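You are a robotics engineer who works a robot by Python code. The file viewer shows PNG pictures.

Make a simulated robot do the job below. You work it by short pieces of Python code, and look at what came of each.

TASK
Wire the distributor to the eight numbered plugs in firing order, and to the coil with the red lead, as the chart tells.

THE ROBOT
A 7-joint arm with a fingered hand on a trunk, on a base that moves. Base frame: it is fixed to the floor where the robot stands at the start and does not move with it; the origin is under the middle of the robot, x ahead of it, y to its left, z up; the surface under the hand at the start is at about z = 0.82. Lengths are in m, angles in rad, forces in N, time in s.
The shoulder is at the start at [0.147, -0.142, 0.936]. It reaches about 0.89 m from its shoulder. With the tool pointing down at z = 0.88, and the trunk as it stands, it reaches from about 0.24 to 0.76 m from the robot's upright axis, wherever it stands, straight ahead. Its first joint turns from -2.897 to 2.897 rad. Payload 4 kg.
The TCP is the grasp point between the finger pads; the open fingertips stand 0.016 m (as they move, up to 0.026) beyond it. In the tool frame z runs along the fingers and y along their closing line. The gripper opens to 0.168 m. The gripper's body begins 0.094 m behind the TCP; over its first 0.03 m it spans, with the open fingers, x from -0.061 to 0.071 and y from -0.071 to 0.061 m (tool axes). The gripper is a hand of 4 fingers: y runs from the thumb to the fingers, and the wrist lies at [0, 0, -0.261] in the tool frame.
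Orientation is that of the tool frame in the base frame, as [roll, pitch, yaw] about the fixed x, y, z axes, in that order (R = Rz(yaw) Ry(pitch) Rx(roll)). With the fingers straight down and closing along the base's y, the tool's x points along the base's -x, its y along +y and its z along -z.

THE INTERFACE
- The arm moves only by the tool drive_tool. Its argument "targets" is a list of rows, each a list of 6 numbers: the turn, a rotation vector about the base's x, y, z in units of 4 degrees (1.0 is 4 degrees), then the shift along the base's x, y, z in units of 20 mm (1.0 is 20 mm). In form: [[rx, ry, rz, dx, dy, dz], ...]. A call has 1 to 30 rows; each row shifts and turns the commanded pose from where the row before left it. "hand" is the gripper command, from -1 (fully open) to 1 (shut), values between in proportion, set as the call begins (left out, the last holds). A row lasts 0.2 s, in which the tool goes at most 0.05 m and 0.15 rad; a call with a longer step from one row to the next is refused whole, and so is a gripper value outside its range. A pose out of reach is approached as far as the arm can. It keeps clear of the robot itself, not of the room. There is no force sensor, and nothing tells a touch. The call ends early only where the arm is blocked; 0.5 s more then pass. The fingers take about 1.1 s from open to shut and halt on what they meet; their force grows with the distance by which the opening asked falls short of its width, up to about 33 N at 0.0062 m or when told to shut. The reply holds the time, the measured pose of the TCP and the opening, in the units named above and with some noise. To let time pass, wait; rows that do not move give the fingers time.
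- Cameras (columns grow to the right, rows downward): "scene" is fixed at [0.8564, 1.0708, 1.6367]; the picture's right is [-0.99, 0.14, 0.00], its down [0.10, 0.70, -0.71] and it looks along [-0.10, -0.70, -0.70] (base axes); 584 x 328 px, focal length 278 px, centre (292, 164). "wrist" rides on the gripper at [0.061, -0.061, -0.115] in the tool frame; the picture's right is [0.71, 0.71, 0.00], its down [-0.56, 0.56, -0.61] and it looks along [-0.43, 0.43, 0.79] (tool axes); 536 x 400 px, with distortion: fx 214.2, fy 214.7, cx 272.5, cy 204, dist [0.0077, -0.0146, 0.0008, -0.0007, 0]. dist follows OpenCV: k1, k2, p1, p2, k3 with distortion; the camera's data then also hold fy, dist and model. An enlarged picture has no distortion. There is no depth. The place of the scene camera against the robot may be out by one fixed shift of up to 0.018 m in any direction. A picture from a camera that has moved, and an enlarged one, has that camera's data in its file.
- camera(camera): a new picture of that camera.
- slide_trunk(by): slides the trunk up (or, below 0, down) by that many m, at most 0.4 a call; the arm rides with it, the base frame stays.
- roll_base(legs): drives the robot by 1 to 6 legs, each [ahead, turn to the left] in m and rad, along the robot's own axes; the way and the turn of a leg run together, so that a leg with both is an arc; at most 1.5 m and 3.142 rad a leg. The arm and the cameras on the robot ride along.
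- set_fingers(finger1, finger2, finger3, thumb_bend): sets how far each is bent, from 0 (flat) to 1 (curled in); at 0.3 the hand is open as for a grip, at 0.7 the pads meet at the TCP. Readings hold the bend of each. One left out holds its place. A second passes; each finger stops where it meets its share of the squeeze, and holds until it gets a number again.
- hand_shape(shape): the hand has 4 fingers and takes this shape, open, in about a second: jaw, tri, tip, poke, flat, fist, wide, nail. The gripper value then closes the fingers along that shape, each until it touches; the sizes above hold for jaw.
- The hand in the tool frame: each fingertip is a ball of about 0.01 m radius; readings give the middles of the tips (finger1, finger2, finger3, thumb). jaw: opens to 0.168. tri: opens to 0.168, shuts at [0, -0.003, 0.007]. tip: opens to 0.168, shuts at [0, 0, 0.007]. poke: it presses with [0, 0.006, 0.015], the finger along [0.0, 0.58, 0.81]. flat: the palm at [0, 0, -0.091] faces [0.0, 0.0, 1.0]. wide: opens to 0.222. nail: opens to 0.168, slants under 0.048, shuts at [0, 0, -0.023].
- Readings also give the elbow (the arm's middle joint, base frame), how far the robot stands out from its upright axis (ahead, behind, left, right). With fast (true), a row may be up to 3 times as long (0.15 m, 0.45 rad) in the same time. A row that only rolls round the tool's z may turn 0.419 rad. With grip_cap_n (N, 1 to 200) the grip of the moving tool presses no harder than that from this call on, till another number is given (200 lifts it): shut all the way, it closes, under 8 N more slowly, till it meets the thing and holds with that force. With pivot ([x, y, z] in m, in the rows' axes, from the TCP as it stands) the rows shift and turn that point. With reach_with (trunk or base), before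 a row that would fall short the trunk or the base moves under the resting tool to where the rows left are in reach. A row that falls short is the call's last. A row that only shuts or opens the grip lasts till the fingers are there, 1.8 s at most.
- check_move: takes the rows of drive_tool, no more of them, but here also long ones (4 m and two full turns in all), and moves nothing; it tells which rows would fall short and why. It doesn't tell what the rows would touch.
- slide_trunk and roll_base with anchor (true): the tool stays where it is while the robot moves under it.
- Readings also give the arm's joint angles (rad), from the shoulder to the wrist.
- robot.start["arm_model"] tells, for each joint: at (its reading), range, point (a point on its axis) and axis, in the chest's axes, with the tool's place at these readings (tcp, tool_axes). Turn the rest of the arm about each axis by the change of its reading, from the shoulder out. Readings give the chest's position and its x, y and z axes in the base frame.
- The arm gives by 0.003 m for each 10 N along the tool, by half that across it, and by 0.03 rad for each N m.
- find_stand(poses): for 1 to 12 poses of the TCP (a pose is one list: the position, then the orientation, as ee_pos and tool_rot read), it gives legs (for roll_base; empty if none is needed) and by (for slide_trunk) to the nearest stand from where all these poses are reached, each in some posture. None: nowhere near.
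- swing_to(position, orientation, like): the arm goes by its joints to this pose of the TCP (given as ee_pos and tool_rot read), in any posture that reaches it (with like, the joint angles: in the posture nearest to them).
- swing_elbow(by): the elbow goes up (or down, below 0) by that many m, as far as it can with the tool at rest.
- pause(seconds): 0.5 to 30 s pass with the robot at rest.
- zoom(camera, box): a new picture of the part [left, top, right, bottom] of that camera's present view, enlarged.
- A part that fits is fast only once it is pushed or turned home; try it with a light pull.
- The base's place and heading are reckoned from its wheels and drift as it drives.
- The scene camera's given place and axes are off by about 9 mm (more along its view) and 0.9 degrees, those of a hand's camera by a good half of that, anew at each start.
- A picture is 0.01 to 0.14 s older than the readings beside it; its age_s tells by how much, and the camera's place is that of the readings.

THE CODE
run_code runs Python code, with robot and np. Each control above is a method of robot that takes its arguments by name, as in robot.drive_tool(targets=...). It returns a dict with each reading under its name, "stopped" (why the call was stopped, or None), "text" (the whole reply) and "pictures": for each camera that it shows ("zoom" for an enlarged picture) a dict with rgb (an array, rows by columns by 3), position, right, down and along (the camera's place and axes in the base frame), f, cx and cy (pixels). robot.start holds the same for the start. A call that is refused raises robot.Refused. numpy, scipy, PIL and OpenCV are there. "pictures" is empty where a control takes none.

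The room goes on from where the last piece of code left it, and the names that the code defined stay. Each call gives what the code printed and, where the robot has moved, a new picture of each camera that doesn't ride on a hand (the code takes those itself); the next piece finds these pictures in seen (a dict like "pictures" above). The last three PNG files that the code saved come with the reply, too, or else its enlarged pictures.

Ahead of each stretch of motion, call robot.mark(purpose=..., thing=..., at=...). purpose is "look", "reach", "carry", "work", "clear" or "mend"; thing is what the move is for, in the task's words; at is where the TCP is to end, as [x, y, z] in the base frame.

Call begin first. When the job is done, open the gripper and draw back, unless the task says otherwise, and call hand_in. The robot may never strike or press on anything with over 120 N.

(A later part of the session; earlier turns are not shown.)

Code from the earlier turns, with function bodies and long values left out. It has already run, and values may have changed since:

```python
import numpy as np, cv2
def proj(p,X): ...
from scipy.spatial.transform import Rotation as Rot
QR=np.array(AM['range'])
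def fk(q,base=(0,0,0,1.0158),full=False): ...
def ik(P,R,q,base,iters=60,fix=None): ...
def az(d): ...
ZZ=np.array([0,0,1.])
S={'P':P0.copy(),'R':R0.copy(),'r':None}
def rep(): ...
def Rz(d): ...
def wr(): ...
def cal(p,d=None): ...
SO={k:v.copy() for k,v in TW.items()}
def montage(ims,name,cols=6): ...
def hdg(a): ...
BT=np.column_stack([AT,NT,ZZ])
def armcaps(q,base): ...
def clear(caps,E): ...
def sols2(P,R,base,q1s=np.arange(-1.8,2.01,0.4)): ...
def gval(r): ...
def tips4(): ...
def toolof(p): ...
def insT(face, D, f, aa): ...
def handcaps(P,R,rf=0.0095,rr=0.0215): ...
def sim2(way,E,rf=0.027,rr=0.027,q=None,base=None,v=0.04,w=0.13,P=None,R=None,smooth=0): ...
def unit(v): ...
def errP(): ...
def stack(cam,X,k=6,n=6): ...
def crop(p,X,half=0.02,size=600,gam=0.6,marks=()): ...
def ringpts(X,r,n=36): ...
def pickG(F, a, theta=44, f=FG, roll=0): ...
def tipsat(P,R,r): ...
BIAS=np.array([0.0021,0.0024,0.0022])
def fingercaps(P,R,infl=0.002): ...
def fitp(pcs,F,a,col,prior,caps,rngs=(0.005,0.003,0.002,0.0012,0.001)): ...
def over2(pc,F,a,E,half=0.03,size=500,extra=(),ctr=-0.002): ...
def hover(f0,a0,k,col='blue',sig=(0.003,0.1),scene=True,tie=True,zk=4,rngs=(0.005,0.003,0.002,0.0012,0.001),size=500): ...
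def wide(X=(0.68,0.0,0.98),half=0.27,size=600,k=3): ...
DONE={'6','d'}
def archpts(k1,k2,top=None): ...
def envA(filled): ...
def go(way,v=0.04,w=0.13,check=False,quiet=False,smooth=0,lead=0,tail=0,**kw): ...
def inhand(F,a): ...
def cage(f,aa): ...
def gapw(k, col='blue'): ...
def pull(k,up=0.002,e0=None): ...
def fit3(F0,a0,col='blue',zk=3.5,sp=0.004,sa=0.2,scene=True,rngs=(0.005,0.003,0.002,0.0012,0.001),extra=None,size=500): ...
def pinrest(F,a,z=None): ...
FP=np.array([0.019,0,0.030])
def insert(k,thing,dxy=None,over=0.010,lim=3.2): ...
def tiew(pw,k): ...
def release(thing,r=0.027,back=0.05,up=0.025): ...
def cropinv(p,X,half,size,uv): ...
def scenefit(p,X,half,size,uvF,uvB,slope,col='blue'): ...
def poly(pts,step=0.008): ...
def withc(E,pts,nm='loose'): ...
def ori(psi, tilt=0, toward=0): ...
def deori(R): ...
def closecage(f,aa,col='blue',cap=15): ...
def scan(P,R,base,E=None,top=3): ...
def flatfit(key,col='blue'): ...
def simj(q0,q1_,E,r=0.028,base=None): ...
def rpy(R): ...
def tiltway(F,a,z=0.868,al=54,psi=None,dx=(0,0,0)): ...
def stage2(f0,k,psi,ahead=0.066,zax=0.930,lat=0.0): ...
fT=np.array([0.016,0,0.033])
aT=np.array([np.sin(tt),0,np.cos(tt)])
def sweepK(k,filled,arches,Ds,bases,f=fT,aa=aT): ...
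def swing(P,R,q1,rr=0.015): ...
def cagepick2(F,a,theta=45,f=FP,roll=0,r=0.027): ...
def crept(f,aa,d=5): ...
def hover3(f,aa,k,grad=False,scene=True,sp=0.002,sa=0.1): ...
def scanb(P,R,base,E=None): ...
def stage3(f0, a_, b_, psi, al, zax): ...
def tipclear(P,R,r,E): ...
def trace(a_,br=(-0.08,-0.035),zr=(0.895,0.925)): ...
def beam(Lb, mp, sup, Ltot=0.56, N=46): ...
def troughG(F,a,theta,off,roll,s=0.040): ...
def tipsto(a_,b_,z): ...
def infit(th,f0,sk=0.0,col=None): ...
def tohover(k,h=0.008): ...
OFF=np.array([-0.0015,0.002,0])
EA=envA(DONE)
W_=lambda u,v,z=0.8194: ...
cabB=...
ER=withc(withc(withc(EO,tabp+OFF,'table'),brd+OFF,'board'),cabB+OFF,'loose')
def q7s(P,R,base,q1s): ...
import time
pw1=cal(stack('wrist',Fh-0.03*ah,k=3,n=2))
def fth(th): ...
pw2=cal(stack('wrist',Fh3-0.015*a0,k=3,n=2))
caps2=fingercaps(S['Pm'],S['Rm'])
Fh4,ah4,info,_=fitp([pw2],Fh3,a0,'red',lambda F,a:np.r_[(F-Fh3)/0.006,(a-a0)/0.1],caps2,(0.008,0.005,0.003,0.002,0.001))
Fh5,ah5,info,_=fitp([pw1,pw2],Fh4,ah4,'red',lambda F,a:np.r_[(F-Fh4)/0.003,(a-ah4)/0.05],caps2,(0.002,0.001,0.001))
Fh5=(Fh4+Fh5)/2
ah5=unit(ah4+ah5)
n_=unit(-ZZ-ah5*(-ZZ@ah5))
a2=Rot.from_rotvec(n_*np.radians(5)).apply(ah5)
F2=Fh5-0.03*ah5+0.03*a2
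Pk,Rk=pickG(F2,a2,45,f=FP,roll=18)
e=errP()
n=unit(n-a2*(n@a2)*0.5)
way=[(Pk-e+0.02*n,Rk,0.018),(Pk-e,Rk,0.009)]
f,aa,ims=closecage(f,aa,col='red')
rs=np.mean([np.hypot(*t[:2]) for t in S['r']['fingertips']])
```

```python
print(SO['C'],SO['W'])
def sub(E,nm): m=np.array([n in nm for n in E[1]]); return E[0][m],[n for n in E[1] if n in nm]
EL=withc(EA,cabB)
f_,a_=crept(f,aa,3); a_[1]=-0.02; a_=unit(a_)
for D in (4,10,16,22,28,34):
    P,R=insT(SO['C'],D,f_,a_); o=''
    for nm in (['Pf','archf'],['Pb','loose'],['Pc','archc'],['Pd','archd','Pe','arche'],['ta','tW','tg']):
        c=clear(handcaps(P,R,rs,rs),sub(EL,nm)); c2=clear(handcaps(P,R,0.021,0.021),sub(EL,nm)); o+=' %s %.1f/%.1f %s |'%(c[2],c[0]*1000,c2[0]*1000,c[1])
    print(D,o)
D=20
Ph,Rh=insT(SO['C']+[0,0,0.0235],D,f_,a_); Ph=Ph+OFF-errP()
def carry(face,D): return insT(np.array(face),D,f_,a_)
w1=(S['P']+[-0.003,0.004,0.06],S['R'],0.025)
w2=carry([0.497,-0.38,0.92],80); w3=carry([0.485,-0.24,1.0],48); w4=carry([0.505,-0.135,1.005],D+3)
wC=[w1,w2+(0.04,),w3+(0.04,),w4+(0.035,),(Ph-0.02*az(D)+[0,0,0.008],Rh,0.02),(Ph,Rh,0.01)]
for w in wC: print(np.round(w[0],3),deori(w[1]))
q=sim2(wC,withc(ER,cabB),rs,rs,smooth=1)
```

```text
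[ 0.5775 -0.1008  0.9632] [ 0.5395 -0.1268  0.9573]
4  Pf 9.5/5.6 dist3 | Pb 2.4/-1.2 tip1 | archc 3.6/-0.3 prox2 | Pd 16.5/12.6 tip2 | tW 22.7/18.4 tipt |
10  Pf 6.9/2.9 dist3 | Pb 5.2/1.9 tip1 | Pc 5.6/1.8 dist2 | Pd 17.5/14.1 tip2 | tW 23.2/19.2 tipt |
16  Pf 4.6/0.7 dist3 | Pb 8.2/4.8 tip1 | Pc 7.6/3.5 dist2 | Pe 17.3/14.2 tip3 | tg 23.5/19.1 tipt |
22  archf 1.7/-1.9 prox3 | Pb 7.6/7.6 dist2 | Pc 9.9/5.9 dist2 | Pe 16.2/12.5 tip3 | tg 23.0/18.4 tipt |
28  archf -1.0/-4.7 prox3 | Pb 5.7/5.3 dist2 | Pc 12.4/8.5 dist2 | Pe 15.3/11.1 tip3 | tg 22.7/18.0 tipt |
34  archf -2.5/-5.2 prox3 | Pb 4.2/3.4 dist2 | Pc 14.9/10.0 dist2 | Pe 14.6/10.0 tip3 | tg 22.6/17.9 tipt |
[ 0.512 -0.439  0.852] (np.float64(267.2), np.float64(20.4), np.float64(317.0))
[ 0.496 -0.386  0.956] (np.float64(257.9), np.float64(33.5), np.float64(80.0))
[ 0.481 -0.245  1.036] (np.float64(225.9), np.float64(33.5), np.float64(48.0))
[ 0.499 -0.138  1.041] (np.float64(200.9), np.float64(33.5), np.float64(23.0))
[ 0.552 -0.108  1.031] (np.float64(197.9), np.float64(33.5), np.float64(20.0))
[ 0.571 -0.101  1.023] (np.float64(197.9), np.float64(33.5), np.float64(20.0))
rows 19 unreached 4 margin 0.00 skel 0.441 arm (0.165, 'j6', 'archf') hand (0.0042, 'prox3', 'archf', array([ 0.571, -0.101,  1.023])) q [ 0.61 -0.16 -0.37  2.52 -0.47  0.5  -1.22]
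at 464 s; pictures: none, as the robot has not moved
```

```python
D=15
Ph,Rh=insT(SO['C']+[0,0,0.0235],D,f_,a_); Ph=Ph+OFF-errP()
w1=(S['P']+[-0.004,0.006,0.05],S['R'],0.022); w2=(np.array([0.503,-0.415,0.93]),ori(262,5,0),0.035)
q2=sim2([w1,w2],ER,rs,rs,smooth=1)
P4=Ph-0.06*az(D)+[0,0,0.018]
for q1 in (1.5,1.8):
    qb=sols2(P4,Rh,S['base'],[q1])[0]; print(np.round(qb,2)); o=simj(q2,qb,withc(ER,cabB),r=rs); print(np.round(o[::3],3).tolist())
    print([round(clear([(P+R@(BT@(f_+0.0155*a_)),P+R@(BT@(f_-0.04*a_)),0.0085,'plug')],ER)[0],3) for P,R in [fk(q2+(qb-q2)*t,S['base'])[:2] for t in np.linspace(0,1,9)]])
    sim2([(Ph-0.015*az(D)+[0,0,0.004],Rh,0.02),(Ph,Rh,0.01),(Ph-[0,0,0.03],Rh,0.01)],withc(ER,cabB),rs,rs,q=qb,P=P4,R=Rh)
```

```text
rows 4 unreached 0 margin 0.14 skel 0.601 arm (0.185, 'j6', 'table') hand (0.0149, 'prox2', 'table', array([ 0.514, -0.441,  0.806])) q [ 1.61 -1.01  0.62  1.46 -0.09  0.98 -2.74]
[ 1.5  -1.51 -0.2   2.29 -0.16  0.47 -0.89]
arm (0.169, 'j6', 'archf') hand (0.033, 'tip2', 'Pb')
[[0.503, -0.415, 0.93], [0.52, -0.379, 0.949], [0.533, -0.341, 0.967], [0.541, -0.303, 0.983], [0.544, -0.264, 0.998], [0.542, -0.225, 1.012], [0.536, -0.187, 1.023], [0.526, -0.151, 1.033], [0.512, -0.116, 1.041]]
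[0.089, 0.084, 0.092, 0.097, 0.105, 0.075, 0.043, 0.023, 0.026]
rows 4 unreached 0 margin 0.29 skel 0.434 arm (0.153, 'j6', 'archf') hand (0.0033, 'dist3', 'Pf', array([ 0.57 , -0.101,  0.993])) q [ 1.38 -1.44  0.04  2.23 -0.11  0.29 -0.88]
[ 1.8  -1.79 -0.01  2.1  -0.17  0.48 -0.9 ]
arm (0.172, 'j6', 'archf') hand (0.033, 'tip2', 'Pb')
[[0.503, -0.415, 0.93], [0.518, -0.382, 0.945], [0.529, -0.347, 0.961], [0.537, -0.309, 0.975], [0.54, -0.271, 0.99], [0.539, -0.232, 1.004], [0.534, -0.193, 1.017], [0.525, -0.154, 1.029], [0.512, -0.116, 1.041]]
[0.089, 0.082, 0.086, 0.09, 0.103, 0.079, 0.047, 0.023, 0.026]
rows 4 unreached 0 margin 0.48 skel 0.434 arm (0.153, 'j6', 'archf') hand (0.0033, 'dist3', 'Pf', array([ 0.57 , -0.101,  0.993])) q [ 1.68 -1.74  0.21  2.01 -0.12  0.34 -0.88]
at 464 s; pictures: none, as the robot has not moved
```

```python
robot.mark(purpose='carry',thing='red lead to the centre tower of the distributor',at=list(map(float,Ph)))
go([w1,w2],smooth=1,quiet=True); print(tips4()[:48],np.round(S['q'],2))
swing(P4,Rh,1.8,rr=rs); print(tips4())
f,aa,ims=hover(f_,a_,None,col='red',sig=(0.002,0.08),scene=False); cage(f,aa)
montage(ims+[wide(X=(0.52,-0.05,1.0),half=0.25,size=700,k=3.5),cv2.resize(wr()['rgb'],None,fx=1,fy=1)],'m.png',3)
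```

```text
r [12.8 16.8 16.1 13. ] z [6.7 6.8 6.6 6.6] lat  [ 1.59 -0.99  0.6   1.48 -0.08  0.99 -2.75]
arm (0.172, 'j6', 'archf') hand (0.033, 'tip2', 'Pb')
t 468.1 pos [ 0.5122 -0.1158  1.0415] err mm [-0.2  0.4  0.2] deg [ 0.03 -0.06  0.3 ] q [ 1.78 -1.76 -0.03  2.11 -0.17  0.48 -0.9 ] base [ 0.0513 -0.0016  0.0028  1.106 ] bend [0.69, 0.67, 0.67, 0.68]
r [12.8 17.1 16.2 13. ] z [6.7 5.5 5.9 6.6] lat [ 0.1 -0.2  0.4 -0.3] zW [1.0311 1.0439 1.0428 1.0308]

face [14.8 -0.4 33.4] skew -2.7 theta 33.7 [(46, 0.09)] r [12.8 17.1 16.2 13. ] z [6.7 5.5 5.9 6.6] lat 
front s 25.4 off -10.0 lat 9.3; rear s 37.9 off 6.9 lat 11.6;
at 468 s; pictures: scene
```

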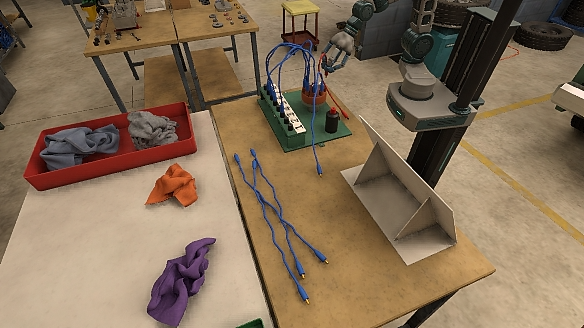

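```python
montage([wide(X=(0.52,-0.05,1.0),half=0.25,size=800,k=3.5),cv2.resize(wr()['rgb'],None,fx=1.5,fy=1.5,interpolation=cv2.INTER_CUBIC)],'m.png',2)
```

```text
at 468 s; pictures: m.png
```

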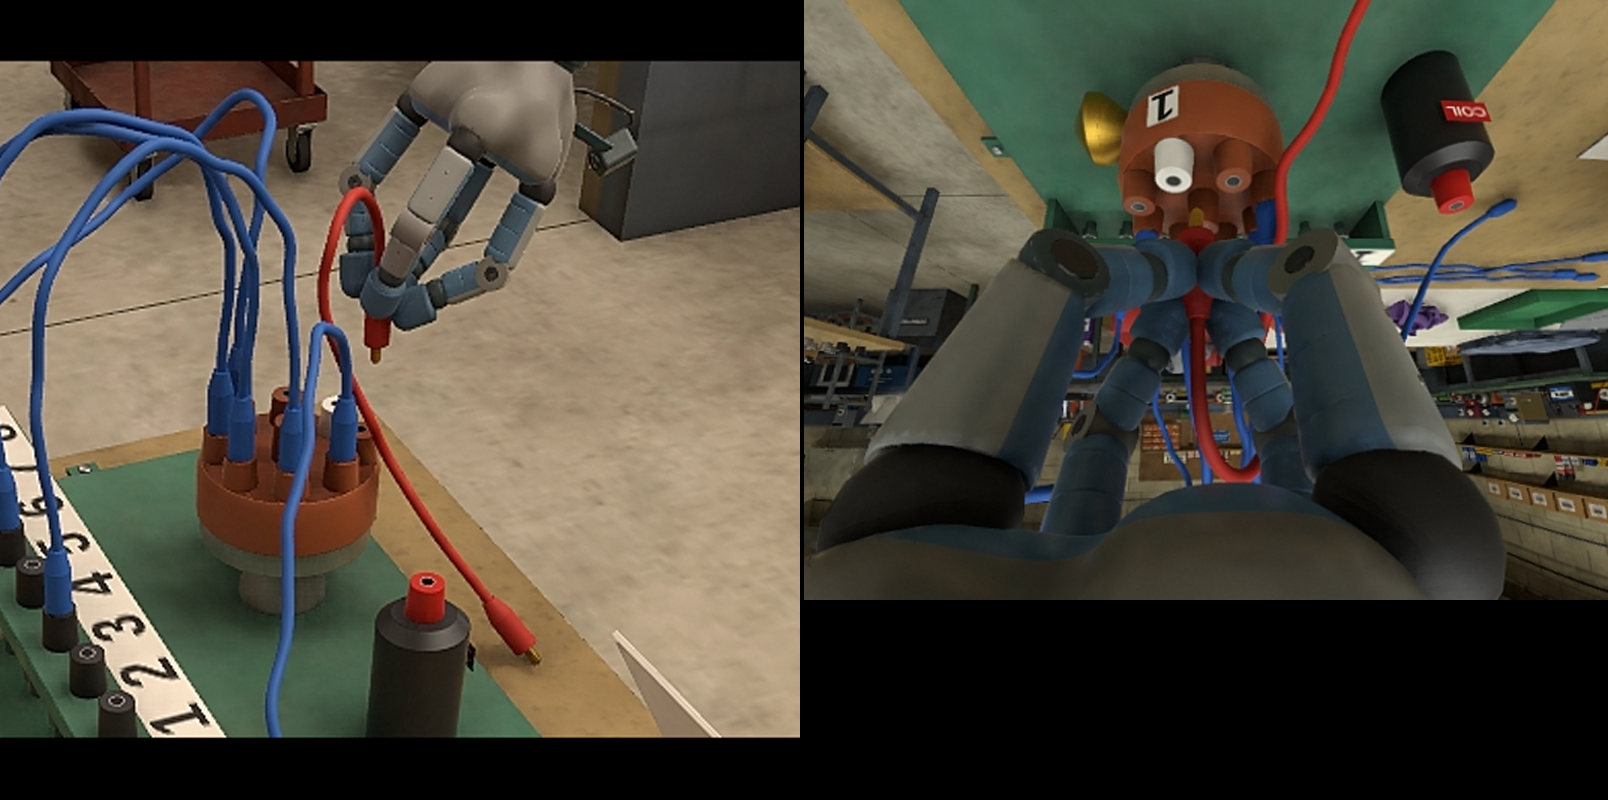

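```python
B=S['Rm']@BT; F0=S['Pm']+B@f; a0=B@aa
ps=cal(stack('scene',F0,n=3)); Fs,as_,info,_=fitp([ps],F0-OFF,a0,'red',lambda F,a:np.r_[(F-F0+OFF)/0.003,(a-a0)/0.1],fingercaps(S['Pm']-OFF,S['Rm']),(0.004,0.002,0.001,0.001))
print(F0,np.degrees(a0[:2]),'scene',Fs,np.degrees(as_[:2]),info)
montage([over2(ps,Fs,as_,None,half=0.03,size=500)]+ims,'m.png',2)
```

```text
[ 0.5181 -0.1141  1.0055] [ 0.2212 -1.5326] scene [ 0.5187 -0.1176  1.0041] [-1.6061 -3.0198] [(66, 0.1)]
at 468 s; pictures: m.png
```

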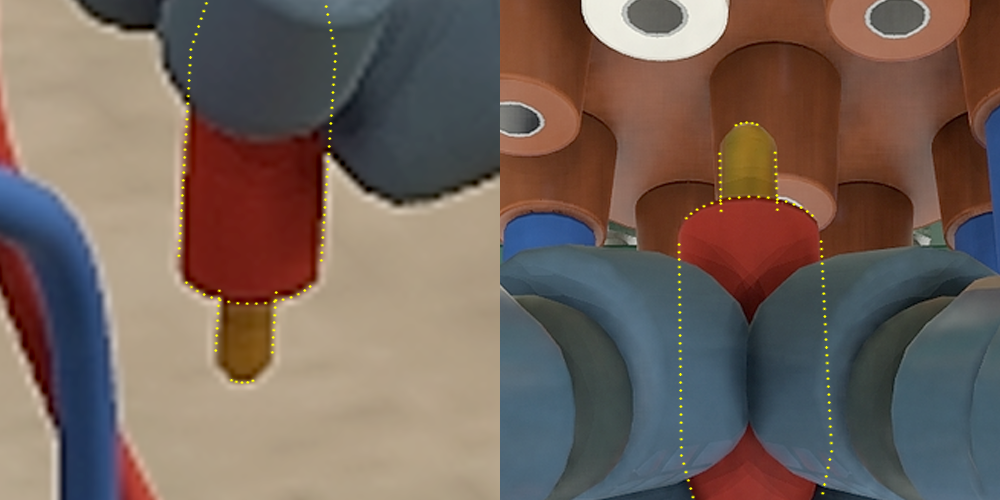

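```python
aw=unit([np.radians(-1.3),np.radians(-1.8),-1]); aa=B.T@aw; f=f+[0.0006,0,0]
D=16; Ph,Rh=insT(SO['C']+[0,0,0.0235],D,f,aa); Ph=Ph+OFF-errP()
way=[(Ph-0.015*az(D)+[0,0,0.004],Rh,0.018),(Ph,Rh,0.008)]
sim2(way,EL,rs,rs); go(way); time.sleep(0.3)
f,aa,ims=hover3(f,aa,'C',sa=0.02); montage(ims+[wide(X=(0.55,-0.08,1.02),half=0.12,size=500,k=6)],'m.png',3)
```

```text
rows 3 unreached 0 margin 0.46 skel 0.439 arm (0.17, 'j6', 'archf') hand (0.0102, 'tip1', 'Pb', array([ 0.57 , -0.102,  1.023])) q [ 1.67 -1.71  0.14  2.01 -0.15  0.39 -0.85]
t 469.8 pos [ 0.5703 -0.1024  1.0224] err mm [ 0.4 -0.5 -0.1] deg [-0.19  0.08 -0.05] q [ 1.65 -1.69  0.13  2.02 -0.14  0.39 -0.85] base [ 0.0512 -0.0017  0.0028  1.106 ] bend [0.69, 0.67, 0.67, 0.68]
wrist hole off [-0.7  2.3  0. ] 24
dl 1.4 face [13.9 -0.3 34.9] theta 34.5 skew -2.0 [(41, 0.1)] r [12.8 17.1 15.8 13. ] z [6.7 5.5 7.7 6.6] lat 
front s 26.1 off -11.9 lat 9.3; rear s 37.8 off 5.0 lat 11.7; 
tip-hole [ 1.8 -0.7  6.6] lean [0.5 0.6] los [ 0.8598  0.1482 -0.4886]
at 470 s; pictures: scene, m.png
```

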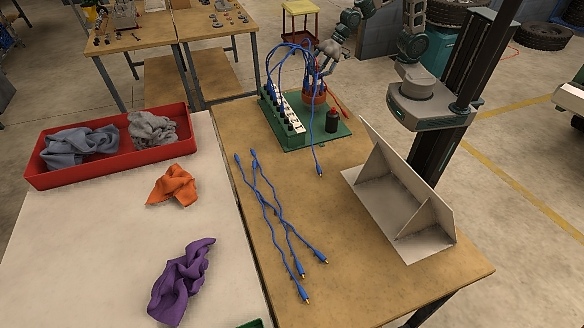

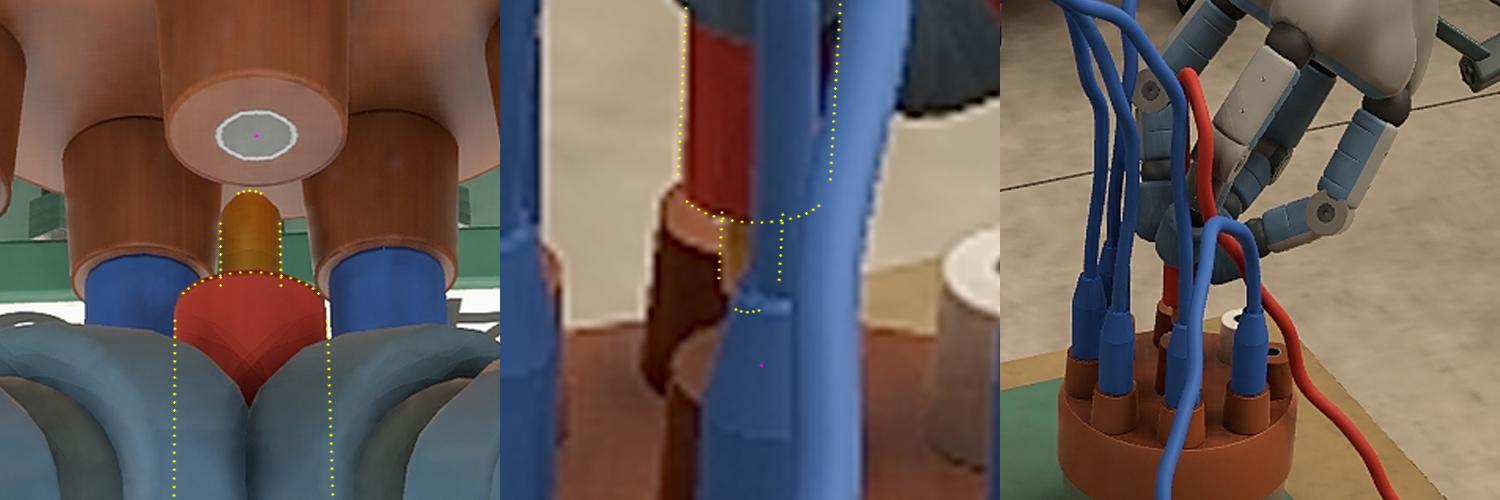

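```python
pw=stack('wrist',S['F']+0.008*S['a'],k=4,n=2); Pp,Rp=toolof(pw); pc,dw=tiew(pw,'C'); Pp=Pp-dw
ps=cal(stack('scene',S['F'],n=8)); F0,a0=S['F'].copy(),S['a'].copy()
capsS=fingercaps(Pp,Rp)+[(SO['c']+[0,0,0.0],SO['c']+[0,0,0.03],0.0095),(SO['c']+[0,0,0.03],SO['c']+[0,0,0.14],0.0045)]
F,a,info,dat=fitp([pc,ps],F0,a0,'red',lambda F,a:np.r_[(F-F0)/0.002,(a-a0)/0.05],capsS,(0.0015,0.001,0.001))
print(info,'tip-hole',np.round((F+0.0155*a-SO['C'])*1000,1),'lean',np.round(np.degrees(a[:2]),1))
Bp=Rp@BT; cage(Bp.T@(F-Pp),Bp.T@a)
montage([over2(pc,F,a,None,half=0.02,size=550,extra=[SO['C']],ctr=0.005),over2(ps,F,a,None,half=0.02,size=550,extra=[SO['C']],ctr=0.005),crop(ps,F+0.005*a,half=0.03,size=550,marks=list(ringpts(SO['C'],0.0088,24))+list(ringpts(SO['g'],0.0088,24))+list(ringpts(SO['W'],0.0088,24)))],'m.png',3)
```

```text
wrist hole off [-0.7  2.3  0. ] 24
[(39, 0.1), (31, 0.09)] tip-hole [ 1.4 -0.7  6.7] lean [0.7 0.4]
front s 25.9 off -11.4 lat 9.3; rear s 37.5 off 5.5 lat 11.7;
at 470 s; pictures: m.png
```

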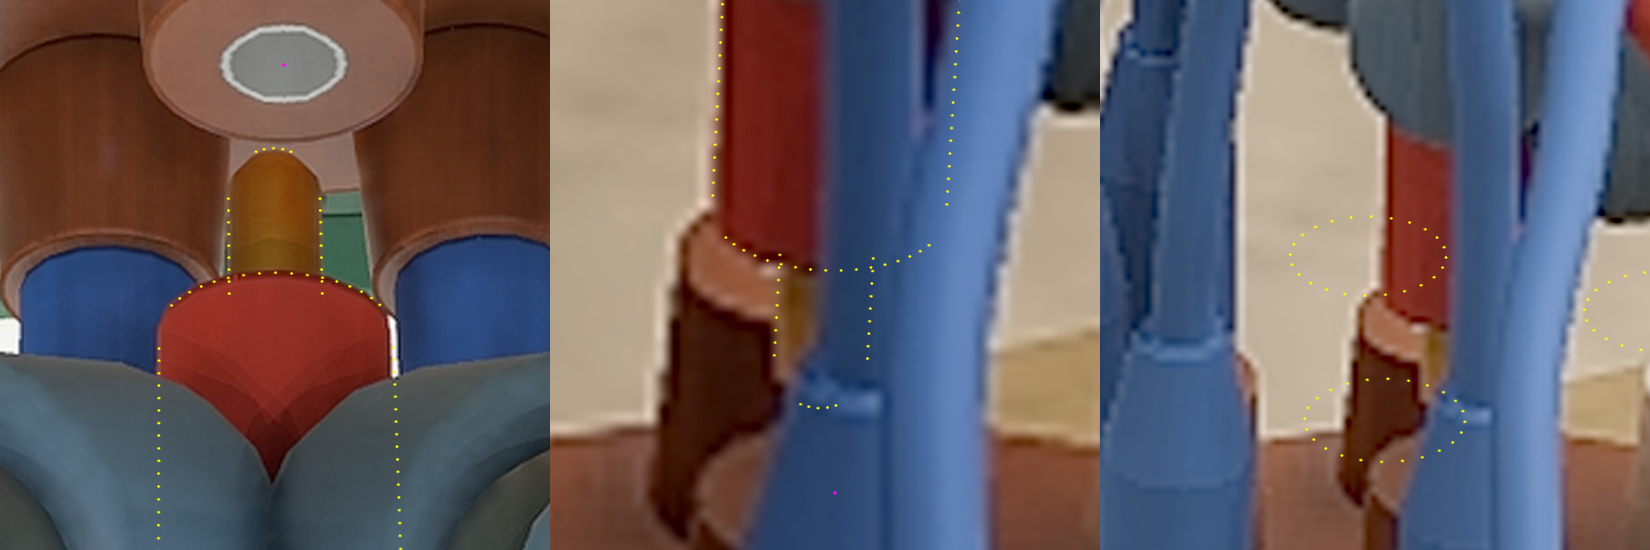

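```python
S['F']=F+[-0.0003,0,0]; S['a']=unit([-0.006,0.006,-1]); S['Pp']=Pp; BIAS[:]=errP()
insert('C','red lead into the centre tower')
```

```text
entered, extra give mm 2.1 r [12.6 17.1 15.8 13. ] z [5.7 5.5 7.7 6.6] lat 
pressed, give mm 8.0 xy [ 0.  -0.7] r [11.7 17.1 17.3 12.2] z [5.4 5.5 7.  6.9] lat
at 473 s; pictures: scene, m.png
```

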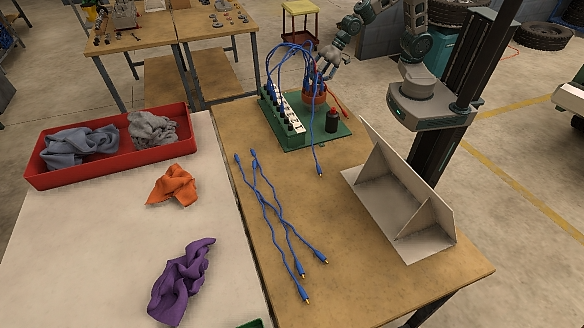

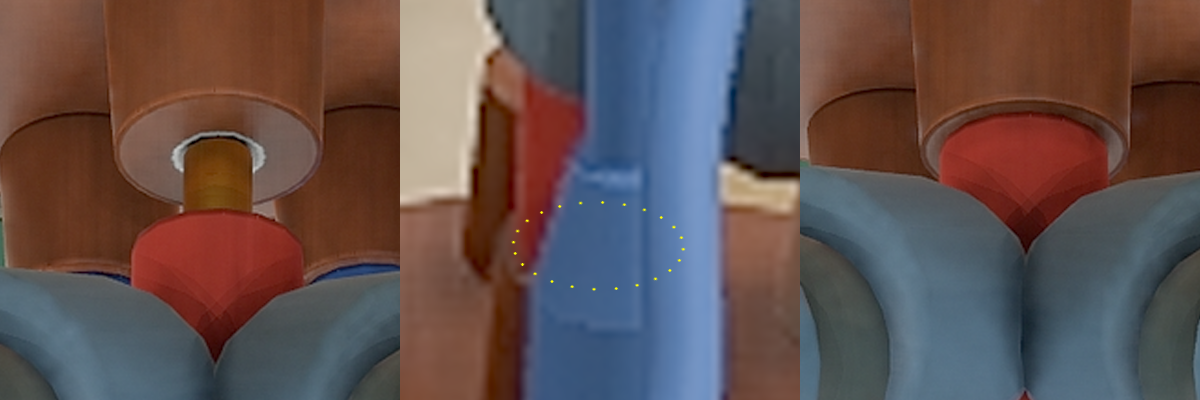

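```python
pull('C'); time.sleep(0.2)
Xr=np.array([0.43,0.01,0.84]); p=stack('scene',Xr,n=4)
montage([gapw('C'),crop(p,Xr,half=0.07,size=600),wide(X=(0.5,-0.05,0.97),half=0.2,size=600,k=4)],'m.png',3)
```

```text
pull, err z mm 0.3 r [13.  16.5 17.3 12.5] z [4.7 7.1 7.  6.1] lat
at 474 s; pictures: scene, m.png
```

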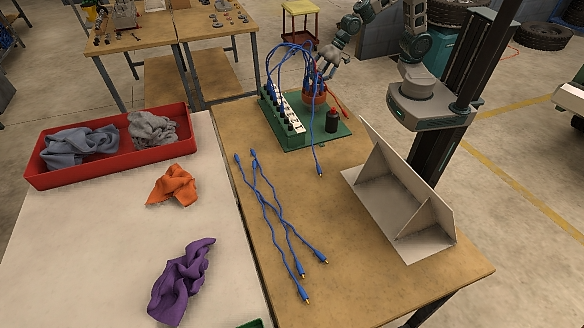

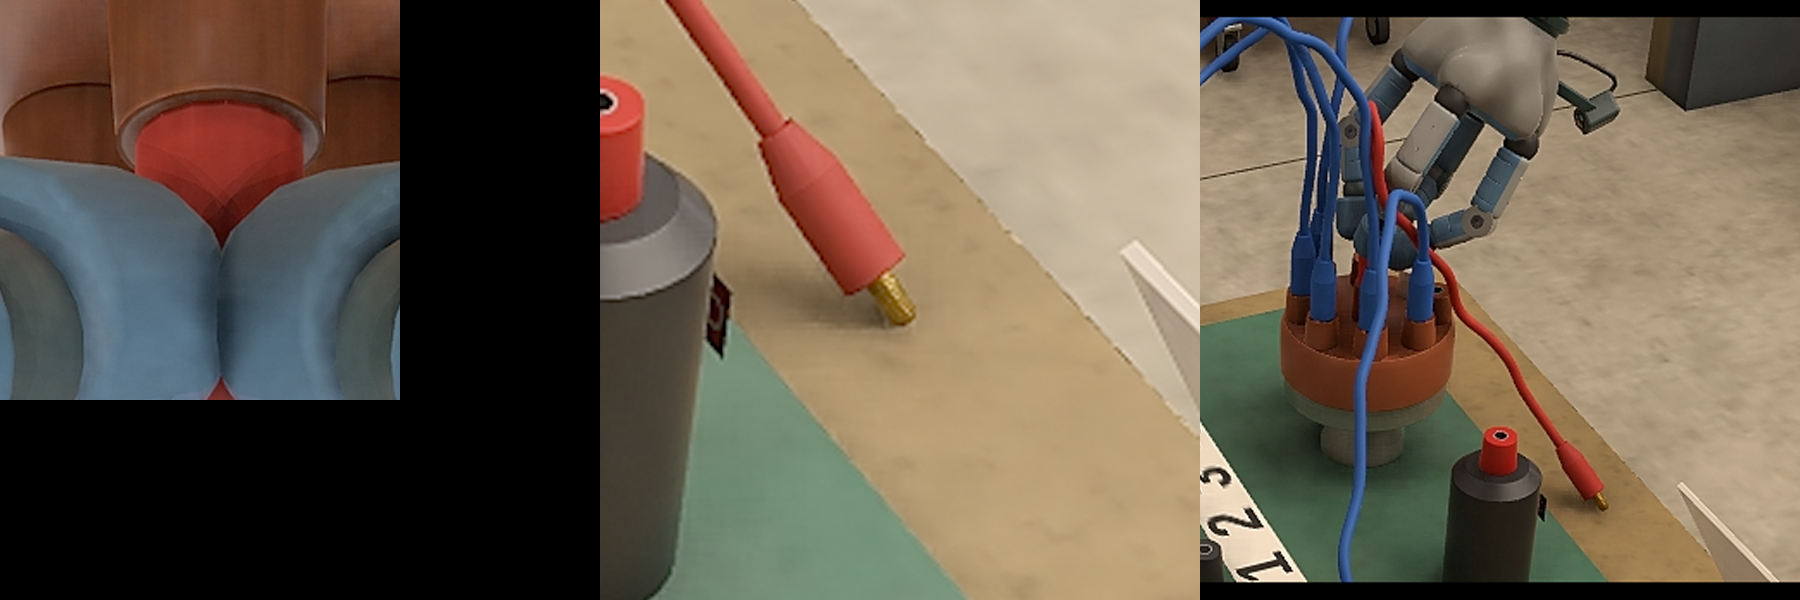

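```python
DONE.add('C')
release('red lead at the centre tower',r=0.0235,back=0.06,up=0.025); time.sleep(0.8)
p=stack('scene',Xr,n=4)
montage([crop(p,Xr,half=0.07,size=600),wide(X=(0.5,-0.05,0.99),half=0.22,size=800,k=4)],'m.png',2)
```

```text
t 476.5 pos [ 0.5086 -0.1165  1.0393] err mm [-2.3  0.3 -0.9] deg [ 0.14 -0.09  0.08] q [ 1.84 -1.8  -0.01  2.13 -0.19  0.42 -0.89] base [ 0.052  -0.0011  0.0028  1.105 ] bend [0.63, 0.63, 0.63, 0.63]
at 476 s; pictures: scene, m.png
```

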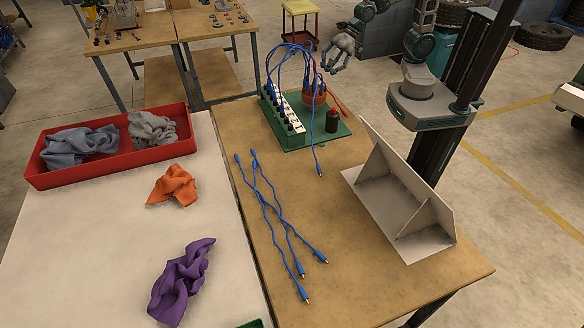

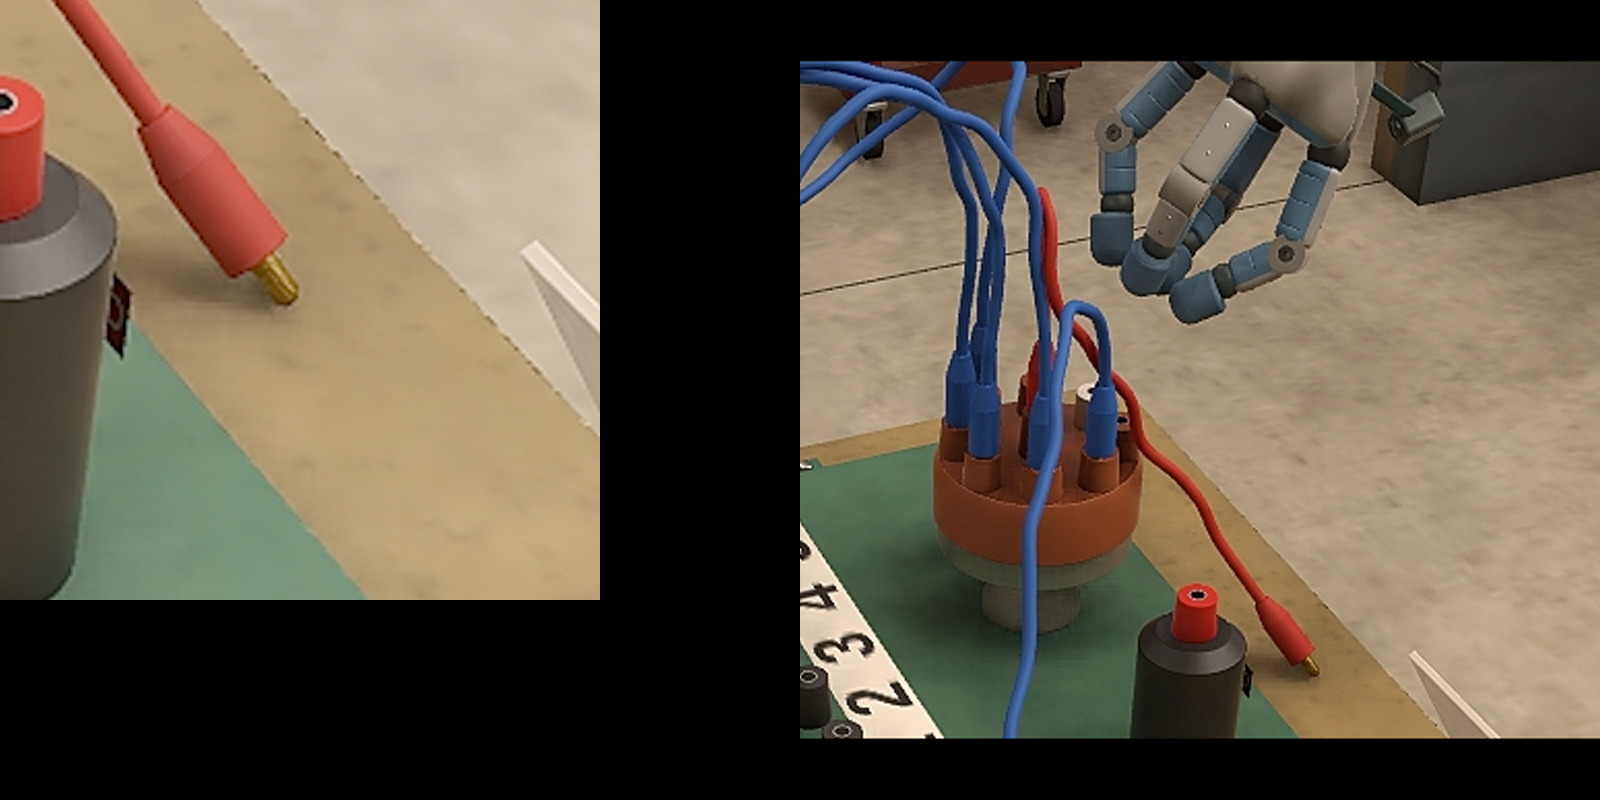

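```python
F,a,im=scenefit(p,Xr,0.07,600,(262,255),(153,115),38,'red')
pw=wr(); print(proj(cal(pw),F))
montage([im,cv2.resize(pw['rgb'],None,fx=1.5,fy=1.5,interpolation=cv2.INTER_CUBIC)],'m.png',2)
FR2,aR2=F,a
EA=envA(DONE)
for th in (42,46):
  P,R=pickG(F,a,th,f=fth(th)); print(th,deori(R),clear(handcaps(P,R,0.027,0.027),EA),min(X[2] for X in tipsat(P,R,0.027).values())); print('  ',scanb(P,R,S['base']))
for D in (270,300,330,0):
  P,R=insT(SO['coil'],D,fT,aT); print(D,clear(handcaps(P,R,0.027,0.027),withc(EA,cabB))); print('  ',scanb(P,R,S['base']))
```

```text
F [ 0.4301 -0.0208  0.8311] heading 139.6 slope 43.3 [(123, 0.12)]
[399.1621 -91.3655]
42 (np.float64(139.6), np.float64(4.7), np.float64(139.6)) (0.02614616715195178, 'prox2', 'cap') 0.852472344971488
   -1.8:m0.06 sk346 c73 | -1.4:m0.37 sk346 c72 | -1.0:m0.40 sk335 c71 | -0.6:m0.12 sk329 c72 | 1.0:m0.20 sk346 c69 | 1.4:m0.49 sk346 c69 | 1.8:m0.29 sk346 c69
46 (np.float64(139.6), np.float64(0.7), np.float64(139.6)) (0.029047033875043708, 'prox2', 'cap') 0.8538034488568723
   -1.8:m0.07 sk341 c87 | -1.4:m0.38 sk341 c85 | -1.0:m0.32 sk335 c85 | -0.6:m0.05 sk329 c85 | 1.0:m0.17 sk341 c80 | 1.4:m0.45 sk341 c80 | 1.8:m0.23 sk341 c81
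270 (0.0033051150138564828, 'dist2', 'loose')
   -1.8:m0.11 sk127 c65 | -1.4:m0.47 sk148 c93 | -1.0:m0.54 sk148 c91 | -0.6:m0.46 sk148 c89 | -0.2:m0.50 sk148 c89 | 0.2:m0.41 sk148 c89
300 (0.0085288945667684, 'dist2', 'loose')
   -1.8:m0.76 sk169 c114 | -1.4:m0.48 sk169 c114 | -1.0:m0.24 sk169 c115 | -0.6:m0.13 sk169 c116 | -0.2:m0.18 sk169 c118 | 0.2:m0.40 sk169 c118 | 0.6:m0.45 sk169 c117 | 1.0:m0.18 sk169 c115
330 (0.01494919418250653, 'tip1', 'tcoil')
   -1.8:m0.51 sk214 c177 | -1.4:m0.23 sk214 c177 | 0.2:m0.08 sk214 c184 | 0.6:m0.34 sk214 c184 | 1.0:m0.24 sk214 c182
0 (0.014949194182506526, 'tipt', 'tcoil')
   -1.8:m0.24 sk246 c211 | -1.4:m0.21 sk246 c212 | 0.6:m0.05 sk246 c203 | 1.0:m0.31 sk246 c204 | 1.4:m0.08 sk246 c204
at 476 s; pictures: m.png
```

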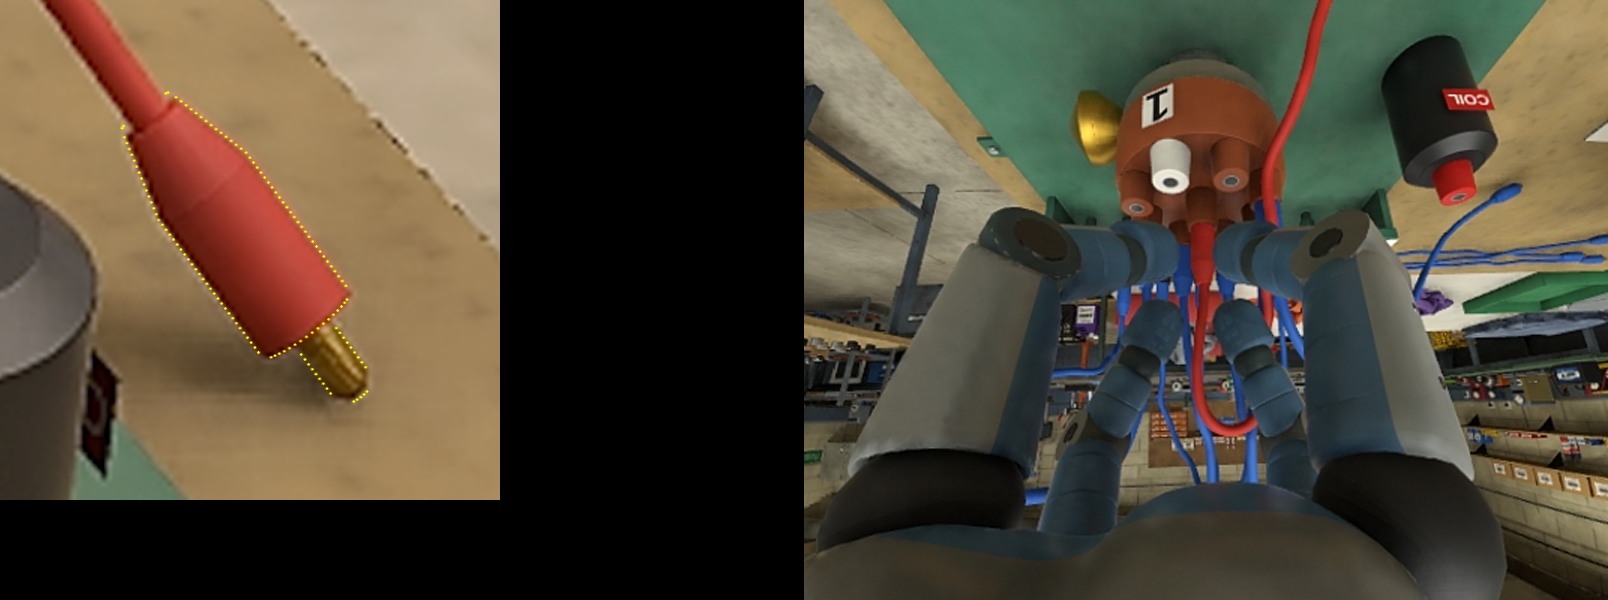

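```python
redarch=archpts('C','coil',top=0.165)
Ered=(redarch,['red']*len(redarch))
for D in (150,170,190):
  P,R=insT(SO['4'],D,fT,aT); print(D,'hand',clear(handcaps(P,R,0.015,0.015),EA))
  for bx in (0.16,0.21,0.25):
    o=[]
    for q in sols2(P,R,(bx,0,0,1.105),np.arange(-1.2,1.21,0.2)):
        m=np.min(np.minimum(q-QR[:,0],QR[:,1]-q)[:6]); c=clear(armcaps(q,(bx,0,0,1.105)),EA); c2=clear(armcaps(q,(bx,0,0,1.105)),Ered); o.append('%.1f:m%.2f c%.0f %s/%s red %.0f q7 %.1f'%(q[0],m,c[0]*1000,c[1],c[2],c2[0]*1000,q[6]))
    print('  ',bx,' | '.join(o))
```

```text
150 hand (-0.004624165149444184, 'lobe', 'arche')
   0.16 -0.2:m0.07 c4 fore/archc red -30 q7 2.1
   0.21 -0.6:m0.14 c21 fore/archc red -9 q7 2.1
   0.25 -1.0:m0.02 c-4 fore/archc red -5 q7 2.3 | -0.8:m0.19 c33 fore/archc red 5 q7 2.2 | -0.6:m0.25 c28 link1/tcoil red -5 q7 1.8
170 hand (0.002252673192564437, 'prox2', 'arche')
   0.16 -0.2:m0.10 c9 fore/archc red -27 q7 2.3 | -0.0:m0.13 c15 fore/archc red -25 q7 2.2 | 0.2:m0.11 c10 upper/archc red -27 q7 2.2 | 0.4:m0.03 c-7 upper/archc red -33 q7 2.2
   0.21 -0.6:m0.15 c24 fore/archc red -8 q7 2.5 | -0.4:m0.25 c43 fore/archc red -11 q7 2.5 | -0.2:m0.30 c46 link1/tcoil red -15 q7 2.2 | -0.0:m0.28 c34 upper/archc red -24 q7 1.8
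   0.25 -1.0:m0.02 c2 fore/archc red -1 q7 2.4 | -0.8:m0.17 c30 fore/archc red 3 q7 2.6 | -0.6:m0.25 c28 link1/tcoil red -9 q7 2.9 | -0.2:m0.35 c16 link1/tcoil red -39 q7 -3.0 | -0.0:m0.36 c16 upper/archc red -39 q7 -2.9
190 hand (0.002347604651111026, 'prox3', 'archc')
   0.16 -0.2:m0.08 c8 fore/archc red -28 q7 2.5 | -0.0:m0.12 c14 fore/archc red -26 q7 2.5 | 0.2:m0.11 c11 fore/archc red -26 q7 2.5 | 0.4:m0.04 c-8 upper/archc red -35 q7 2.4
   0.21 0.2:m0.27 c28 upper/archc red -19 q7 2.8 | 0.4:m0.27 c35 upper/archc red -9 q7 2.5 | 0.6:m0.19 c28 upper/archc red -8 q7 2.3 | 0.8:m0.05 c1 upper/archc red -20 q7 2.3
   0.25 0.2:m0.39 c16 link1/Pb red -36 q7 1.4 | 0.4:m0.35 c15 link1/ta red -25 q7 1.6 | 0.6:m0.30 c24 link1/ta red -10 q7 1.9 | 0.8:m0.22 c32 upper/archc red -1 q7 2.1 | 1.0:m0.09 c15 upper/archc red -7 q7 2.3
at 476 s; pictures: none, as the robot has not moved
```

```python
cabR=poly([(0.5775,-0.1008,1.006),(0.578,-0.098,1.06),(0.572,-0.075,1.07),(0.555,-0.07,1.01),(0.525,-0.072,0.965),(0.495,-0.065,0.92),FR2-0.043*aR2,FR2])
EL=withc(withc(EA,cabB),cabR,'red')
Pk,Rk=pickG(FR2+OFF,aR2,44,f=fth(44)); n=-Rk[:,2]; n=unit(n-aR2*(n@aR2)*0.6)
Pp=Pk+0.05*n; print(Pk,Pp,n)
way=[(np.array([0.455,-0.105,1.02]),ori(178,20,10),0.035),(Pp+[-0.015,0.0,0.04],ori(148,4,10),0.035),(Pp,Rk,0.02)]
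q=sim2(way,EL,0.028,0.028,smooth=1); go(way,check=True,smooth=1)
q=sim2([(Pk,Rk,0.01)],EA,0.028,0.028,q=q,P=Pp,R=Rk)
for D in (285,300,315):
  Ph,Rh=insT(SO['coil']+[0,0,0.0235],D,fT,aT)
  w=[(Pk+[0,0.005,0.05],Rk,0.02),(np.array([0.47,0.03,0.98]),ori((140+D-180)/2,15,D),0.035),(Ph+[-0.01,-0.008,0.012],Rh,0.03),(Ph,Rh,0.01),(Ph-[0,0,0.03],Rh,0.01)]
  print(D); sim2(w,withc(EA,cabB),0.015,0.015,q=q,P=Pk,R=Rk,smooth=1)
```

```text
[ 0.4438 -0.0317  0.8605] [ 0.4303 -0.0203  0.9073] [-0.2704  0.23    0.9349]
rows 9 unreached 0 margin 0.27 skel 0.335 arm (0.113, 'j6', 'loose') hand (0.0262, 'tip2', 'red', array([ 0.43 , -0.02 ,  0.907])) q [ 1.61 -1.99  0.37  1.95 -0.06  0.84  0.35]
11 every row is in reach
fingertips at the last pose, as now bent (base frame): [[0.428, 0.003, 0.901], [0.453, -0.018, 0.899], [0.432, -0.044, 0.899], [0.406, -0.022, 0.901]]
rows 3 unreached 0 margin 0.37 skel 0.336 arm (0.076, 'j6', 'Pb') hand (0.0296, 'prox2', 'cap', array([ 0.444, -0.032,  0.861])) q [ 1.61 -1.94  0.5   1.94 -0.05  0.72  0.3 ]
285
rows 11 unreached 0 margin 0.09 skel 0.149 arm (0.085, 'j6', 'loose') hand (0.0072, 'tip1', 'tcoil', array([0.529, 0.078, 0.979])) q [ 0.68 -1.76  0.63  1.51  1.25  1.17  0.46]
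300
rows 10 unreached 0 margin 0.22 skel 0.167 arm (0.085, 'j6', 'loose') hand (0.0074, 'tip1', 'tcoil', array([0.528, 0.078, 0.979])) q [ 0.86 -1.98  0.59  1.57  1.13  1.05  0.39]
315
rows 9 unreached 0 margin 0.17 skel 0.19 arm (0.085, 'j6', 'loose') hand (0.0072, 'tipt', 'tcoil', array([0.527, 0.077, 0.979])) q [ 1.03 -2.14  0.52  1.66  0.98  0.9   0.3 ]
at 476 s; pictures: scene
```

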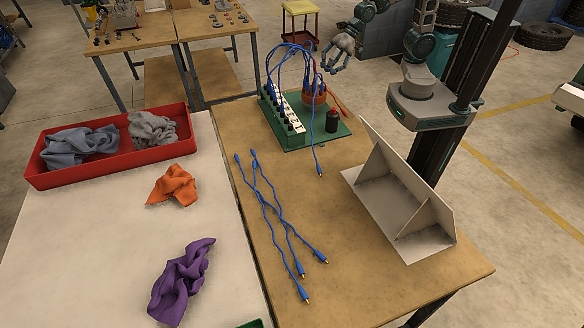

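```python
robot.mark(purpose='reach',thing='red lead, free plug',at=list(map(float,Pk)))
go(way,smooth=1,hand=gval(0.028)); time.sleep(0.3)
F,a,ims=fit3(FR2+OFF,aR2,col='red',scene=False,extra=lambda F,a:pinrest(F,a)/2)
F2_,a2_,ims2=fit3(F,a,col='red',scene=True,extra=lambda F,a:pinrest(F,a)/2)
montage(ims+ims2,'m.png',3)
```

```text
t 479.1 pos [ 0.4302 -0.02    0.907 ] err mm [-0.1  0.3 -0.3] deg [-0.18 -0.24  0.17] q [ 1.55 -1.95  0.34  2.   -0.06  0.82  0.36] base [ 0.0517 -0.001   0.0028  1.105 ] bend [0.61, 0.61, 0.61, 0.61]
F [ 0.4293 -0.0209  0.8294] heading 140.1 slope 43.6 cone z 0.8570 [(121, 0.05)]
F [ 0.4292 -0.0208  0.8299] heading 140.0 slope 43.5 cone z 0.8574 [(114, 0.06), (121, 0.17)]
at 479 s; pictures: scene, m.png
```

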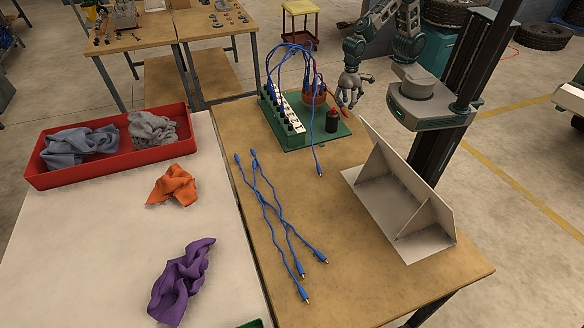

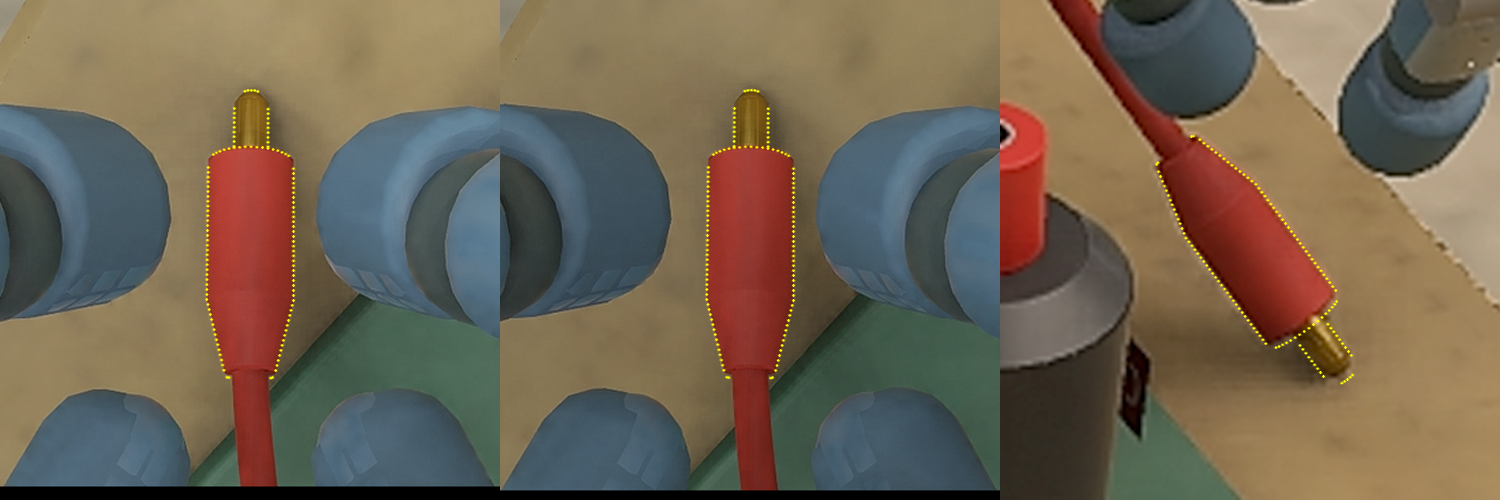

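```python
f,aa,ims=cagepick2(F2_,a2_,theta=44,f=fth(44),r=0.028); cage(f,aa)
ok=abs(f[1])<0.003 and np.linalg.norm((f-fth(44))[[0,2]])<0.004
if ok:
    f,aa,ims2=closecage(f,aa,col='red'); ims+=ims2
montage(ims,'m.png',3)
```

```text
(np.float64(140.0), np.float64(2.5), np.float64(140.0)) min tip z 0.8520 (0.026024369929269483, 'prox2', 'cap')
resid [ 0.6  0.5 -0.4]

face [18.7 -0.4 32.6] skew 0.1 theta 42.4 [(79, 0.02)] r [26.7 27.2 26.5 26. ] z [7.4 7.9 7.  7.1] lat 
front s 18.5 off -17.4 lat 18.2; rear s 43.8 off 10.6 lat 19.3; 

face [18.5 -1.1 32.5] skew -1.9 theta 39.3 [(42, 0.04)] r [15.7 15.3 15.9 17.4] z [6.6 6.8 5.5 5.9] lat 
front s 24.5 off -11.5 lat 11.6; rear s 38.9 off 5.9 lat 11.3;
at 482 s; pictures: scene, m.png
```

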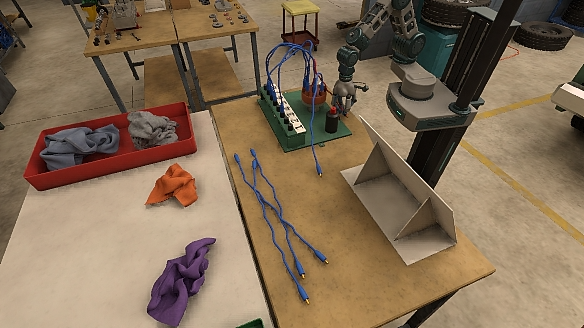

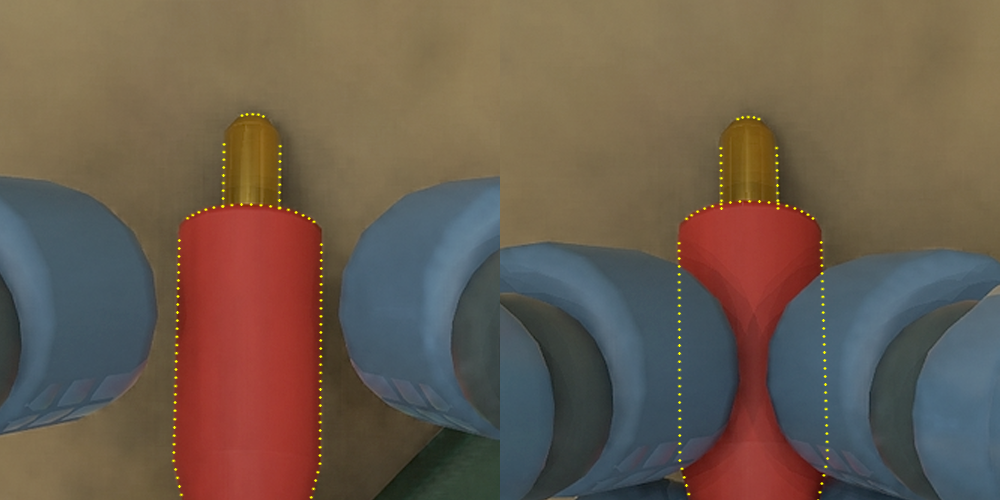

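```python
f_,a_=crept(f,aa,4); D=304
Ph,Rh=insT(SO['coil']+[0,0,0.0235],D,f_,a_); Ph=Ph+[-0.001,0.001,0.001]-errP()
way=[(S['P']+[0,0.005,0.05],S['R'],0.02),(np.array([0.47,0.03,0.985]),ori((140+D-180)/2,15,D),0.035),(Ph+[-0.012,-0.008,0.012],Rh,0.03),(Ph,Rh,0.01)]
sim2(way,withc(EA,cabB),0.016,0.016,smooth=1)
robot.mark(purpose='carry',thing='red lead to the coil',at=list(map(float,Ph)))
go(way,smooth=1); time.sleep(0.3)
f,aa,ims=hover(f_,a_,'coil',col='red'); cage(f,aa); montage(ims+[wide(X=(0.55,-0.02,1.04),half=0.18,size=500,k=4)],'m.png',3)
```

```text
rows 8 unreached 0 margin 0.22 skel 0.178 arm (0.084, 'j6', 'loose') hand (0.0221, 'tip2', 'loose', array([0.527, 0.079, 1.01 ])) q [ 0.76 -1.94  0.5   1.64  1.24  1.03  0.33]
t 485.1 pos [0.5276 0.0792 1.0103] err mm [0.7 0.5 0.5] deg [-0.29  0.03  0.1 ] q [ 0.75 -1.93  0.5   1.64  1.25  1.03  0.32] base [ 0.0517 -0.0011  0.003   1.1048] bend [0.68, 0.68, 0.67, 0.66]
wrist hole off [ 2.3 -1.1] sc 88; scene hole off [0.1 0. ] sc 60; 
face [17.2 -3.  35.1] skew -2.5 theta 34.3 [(43, 0.09), (31, 0.19)] r [15.4 13.9 14.9 15.9] z [7.1 7.5 6.6 6.1] lat 
tip-hole [-1.1 -1.1  8.8] lean [ 0.1 -1.3]
front s 27.2 off -10.9 lat 11.3; rear s 38.7 off 6.7 lat 10.3;
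at 485 s; pictures: scene, m.png
```

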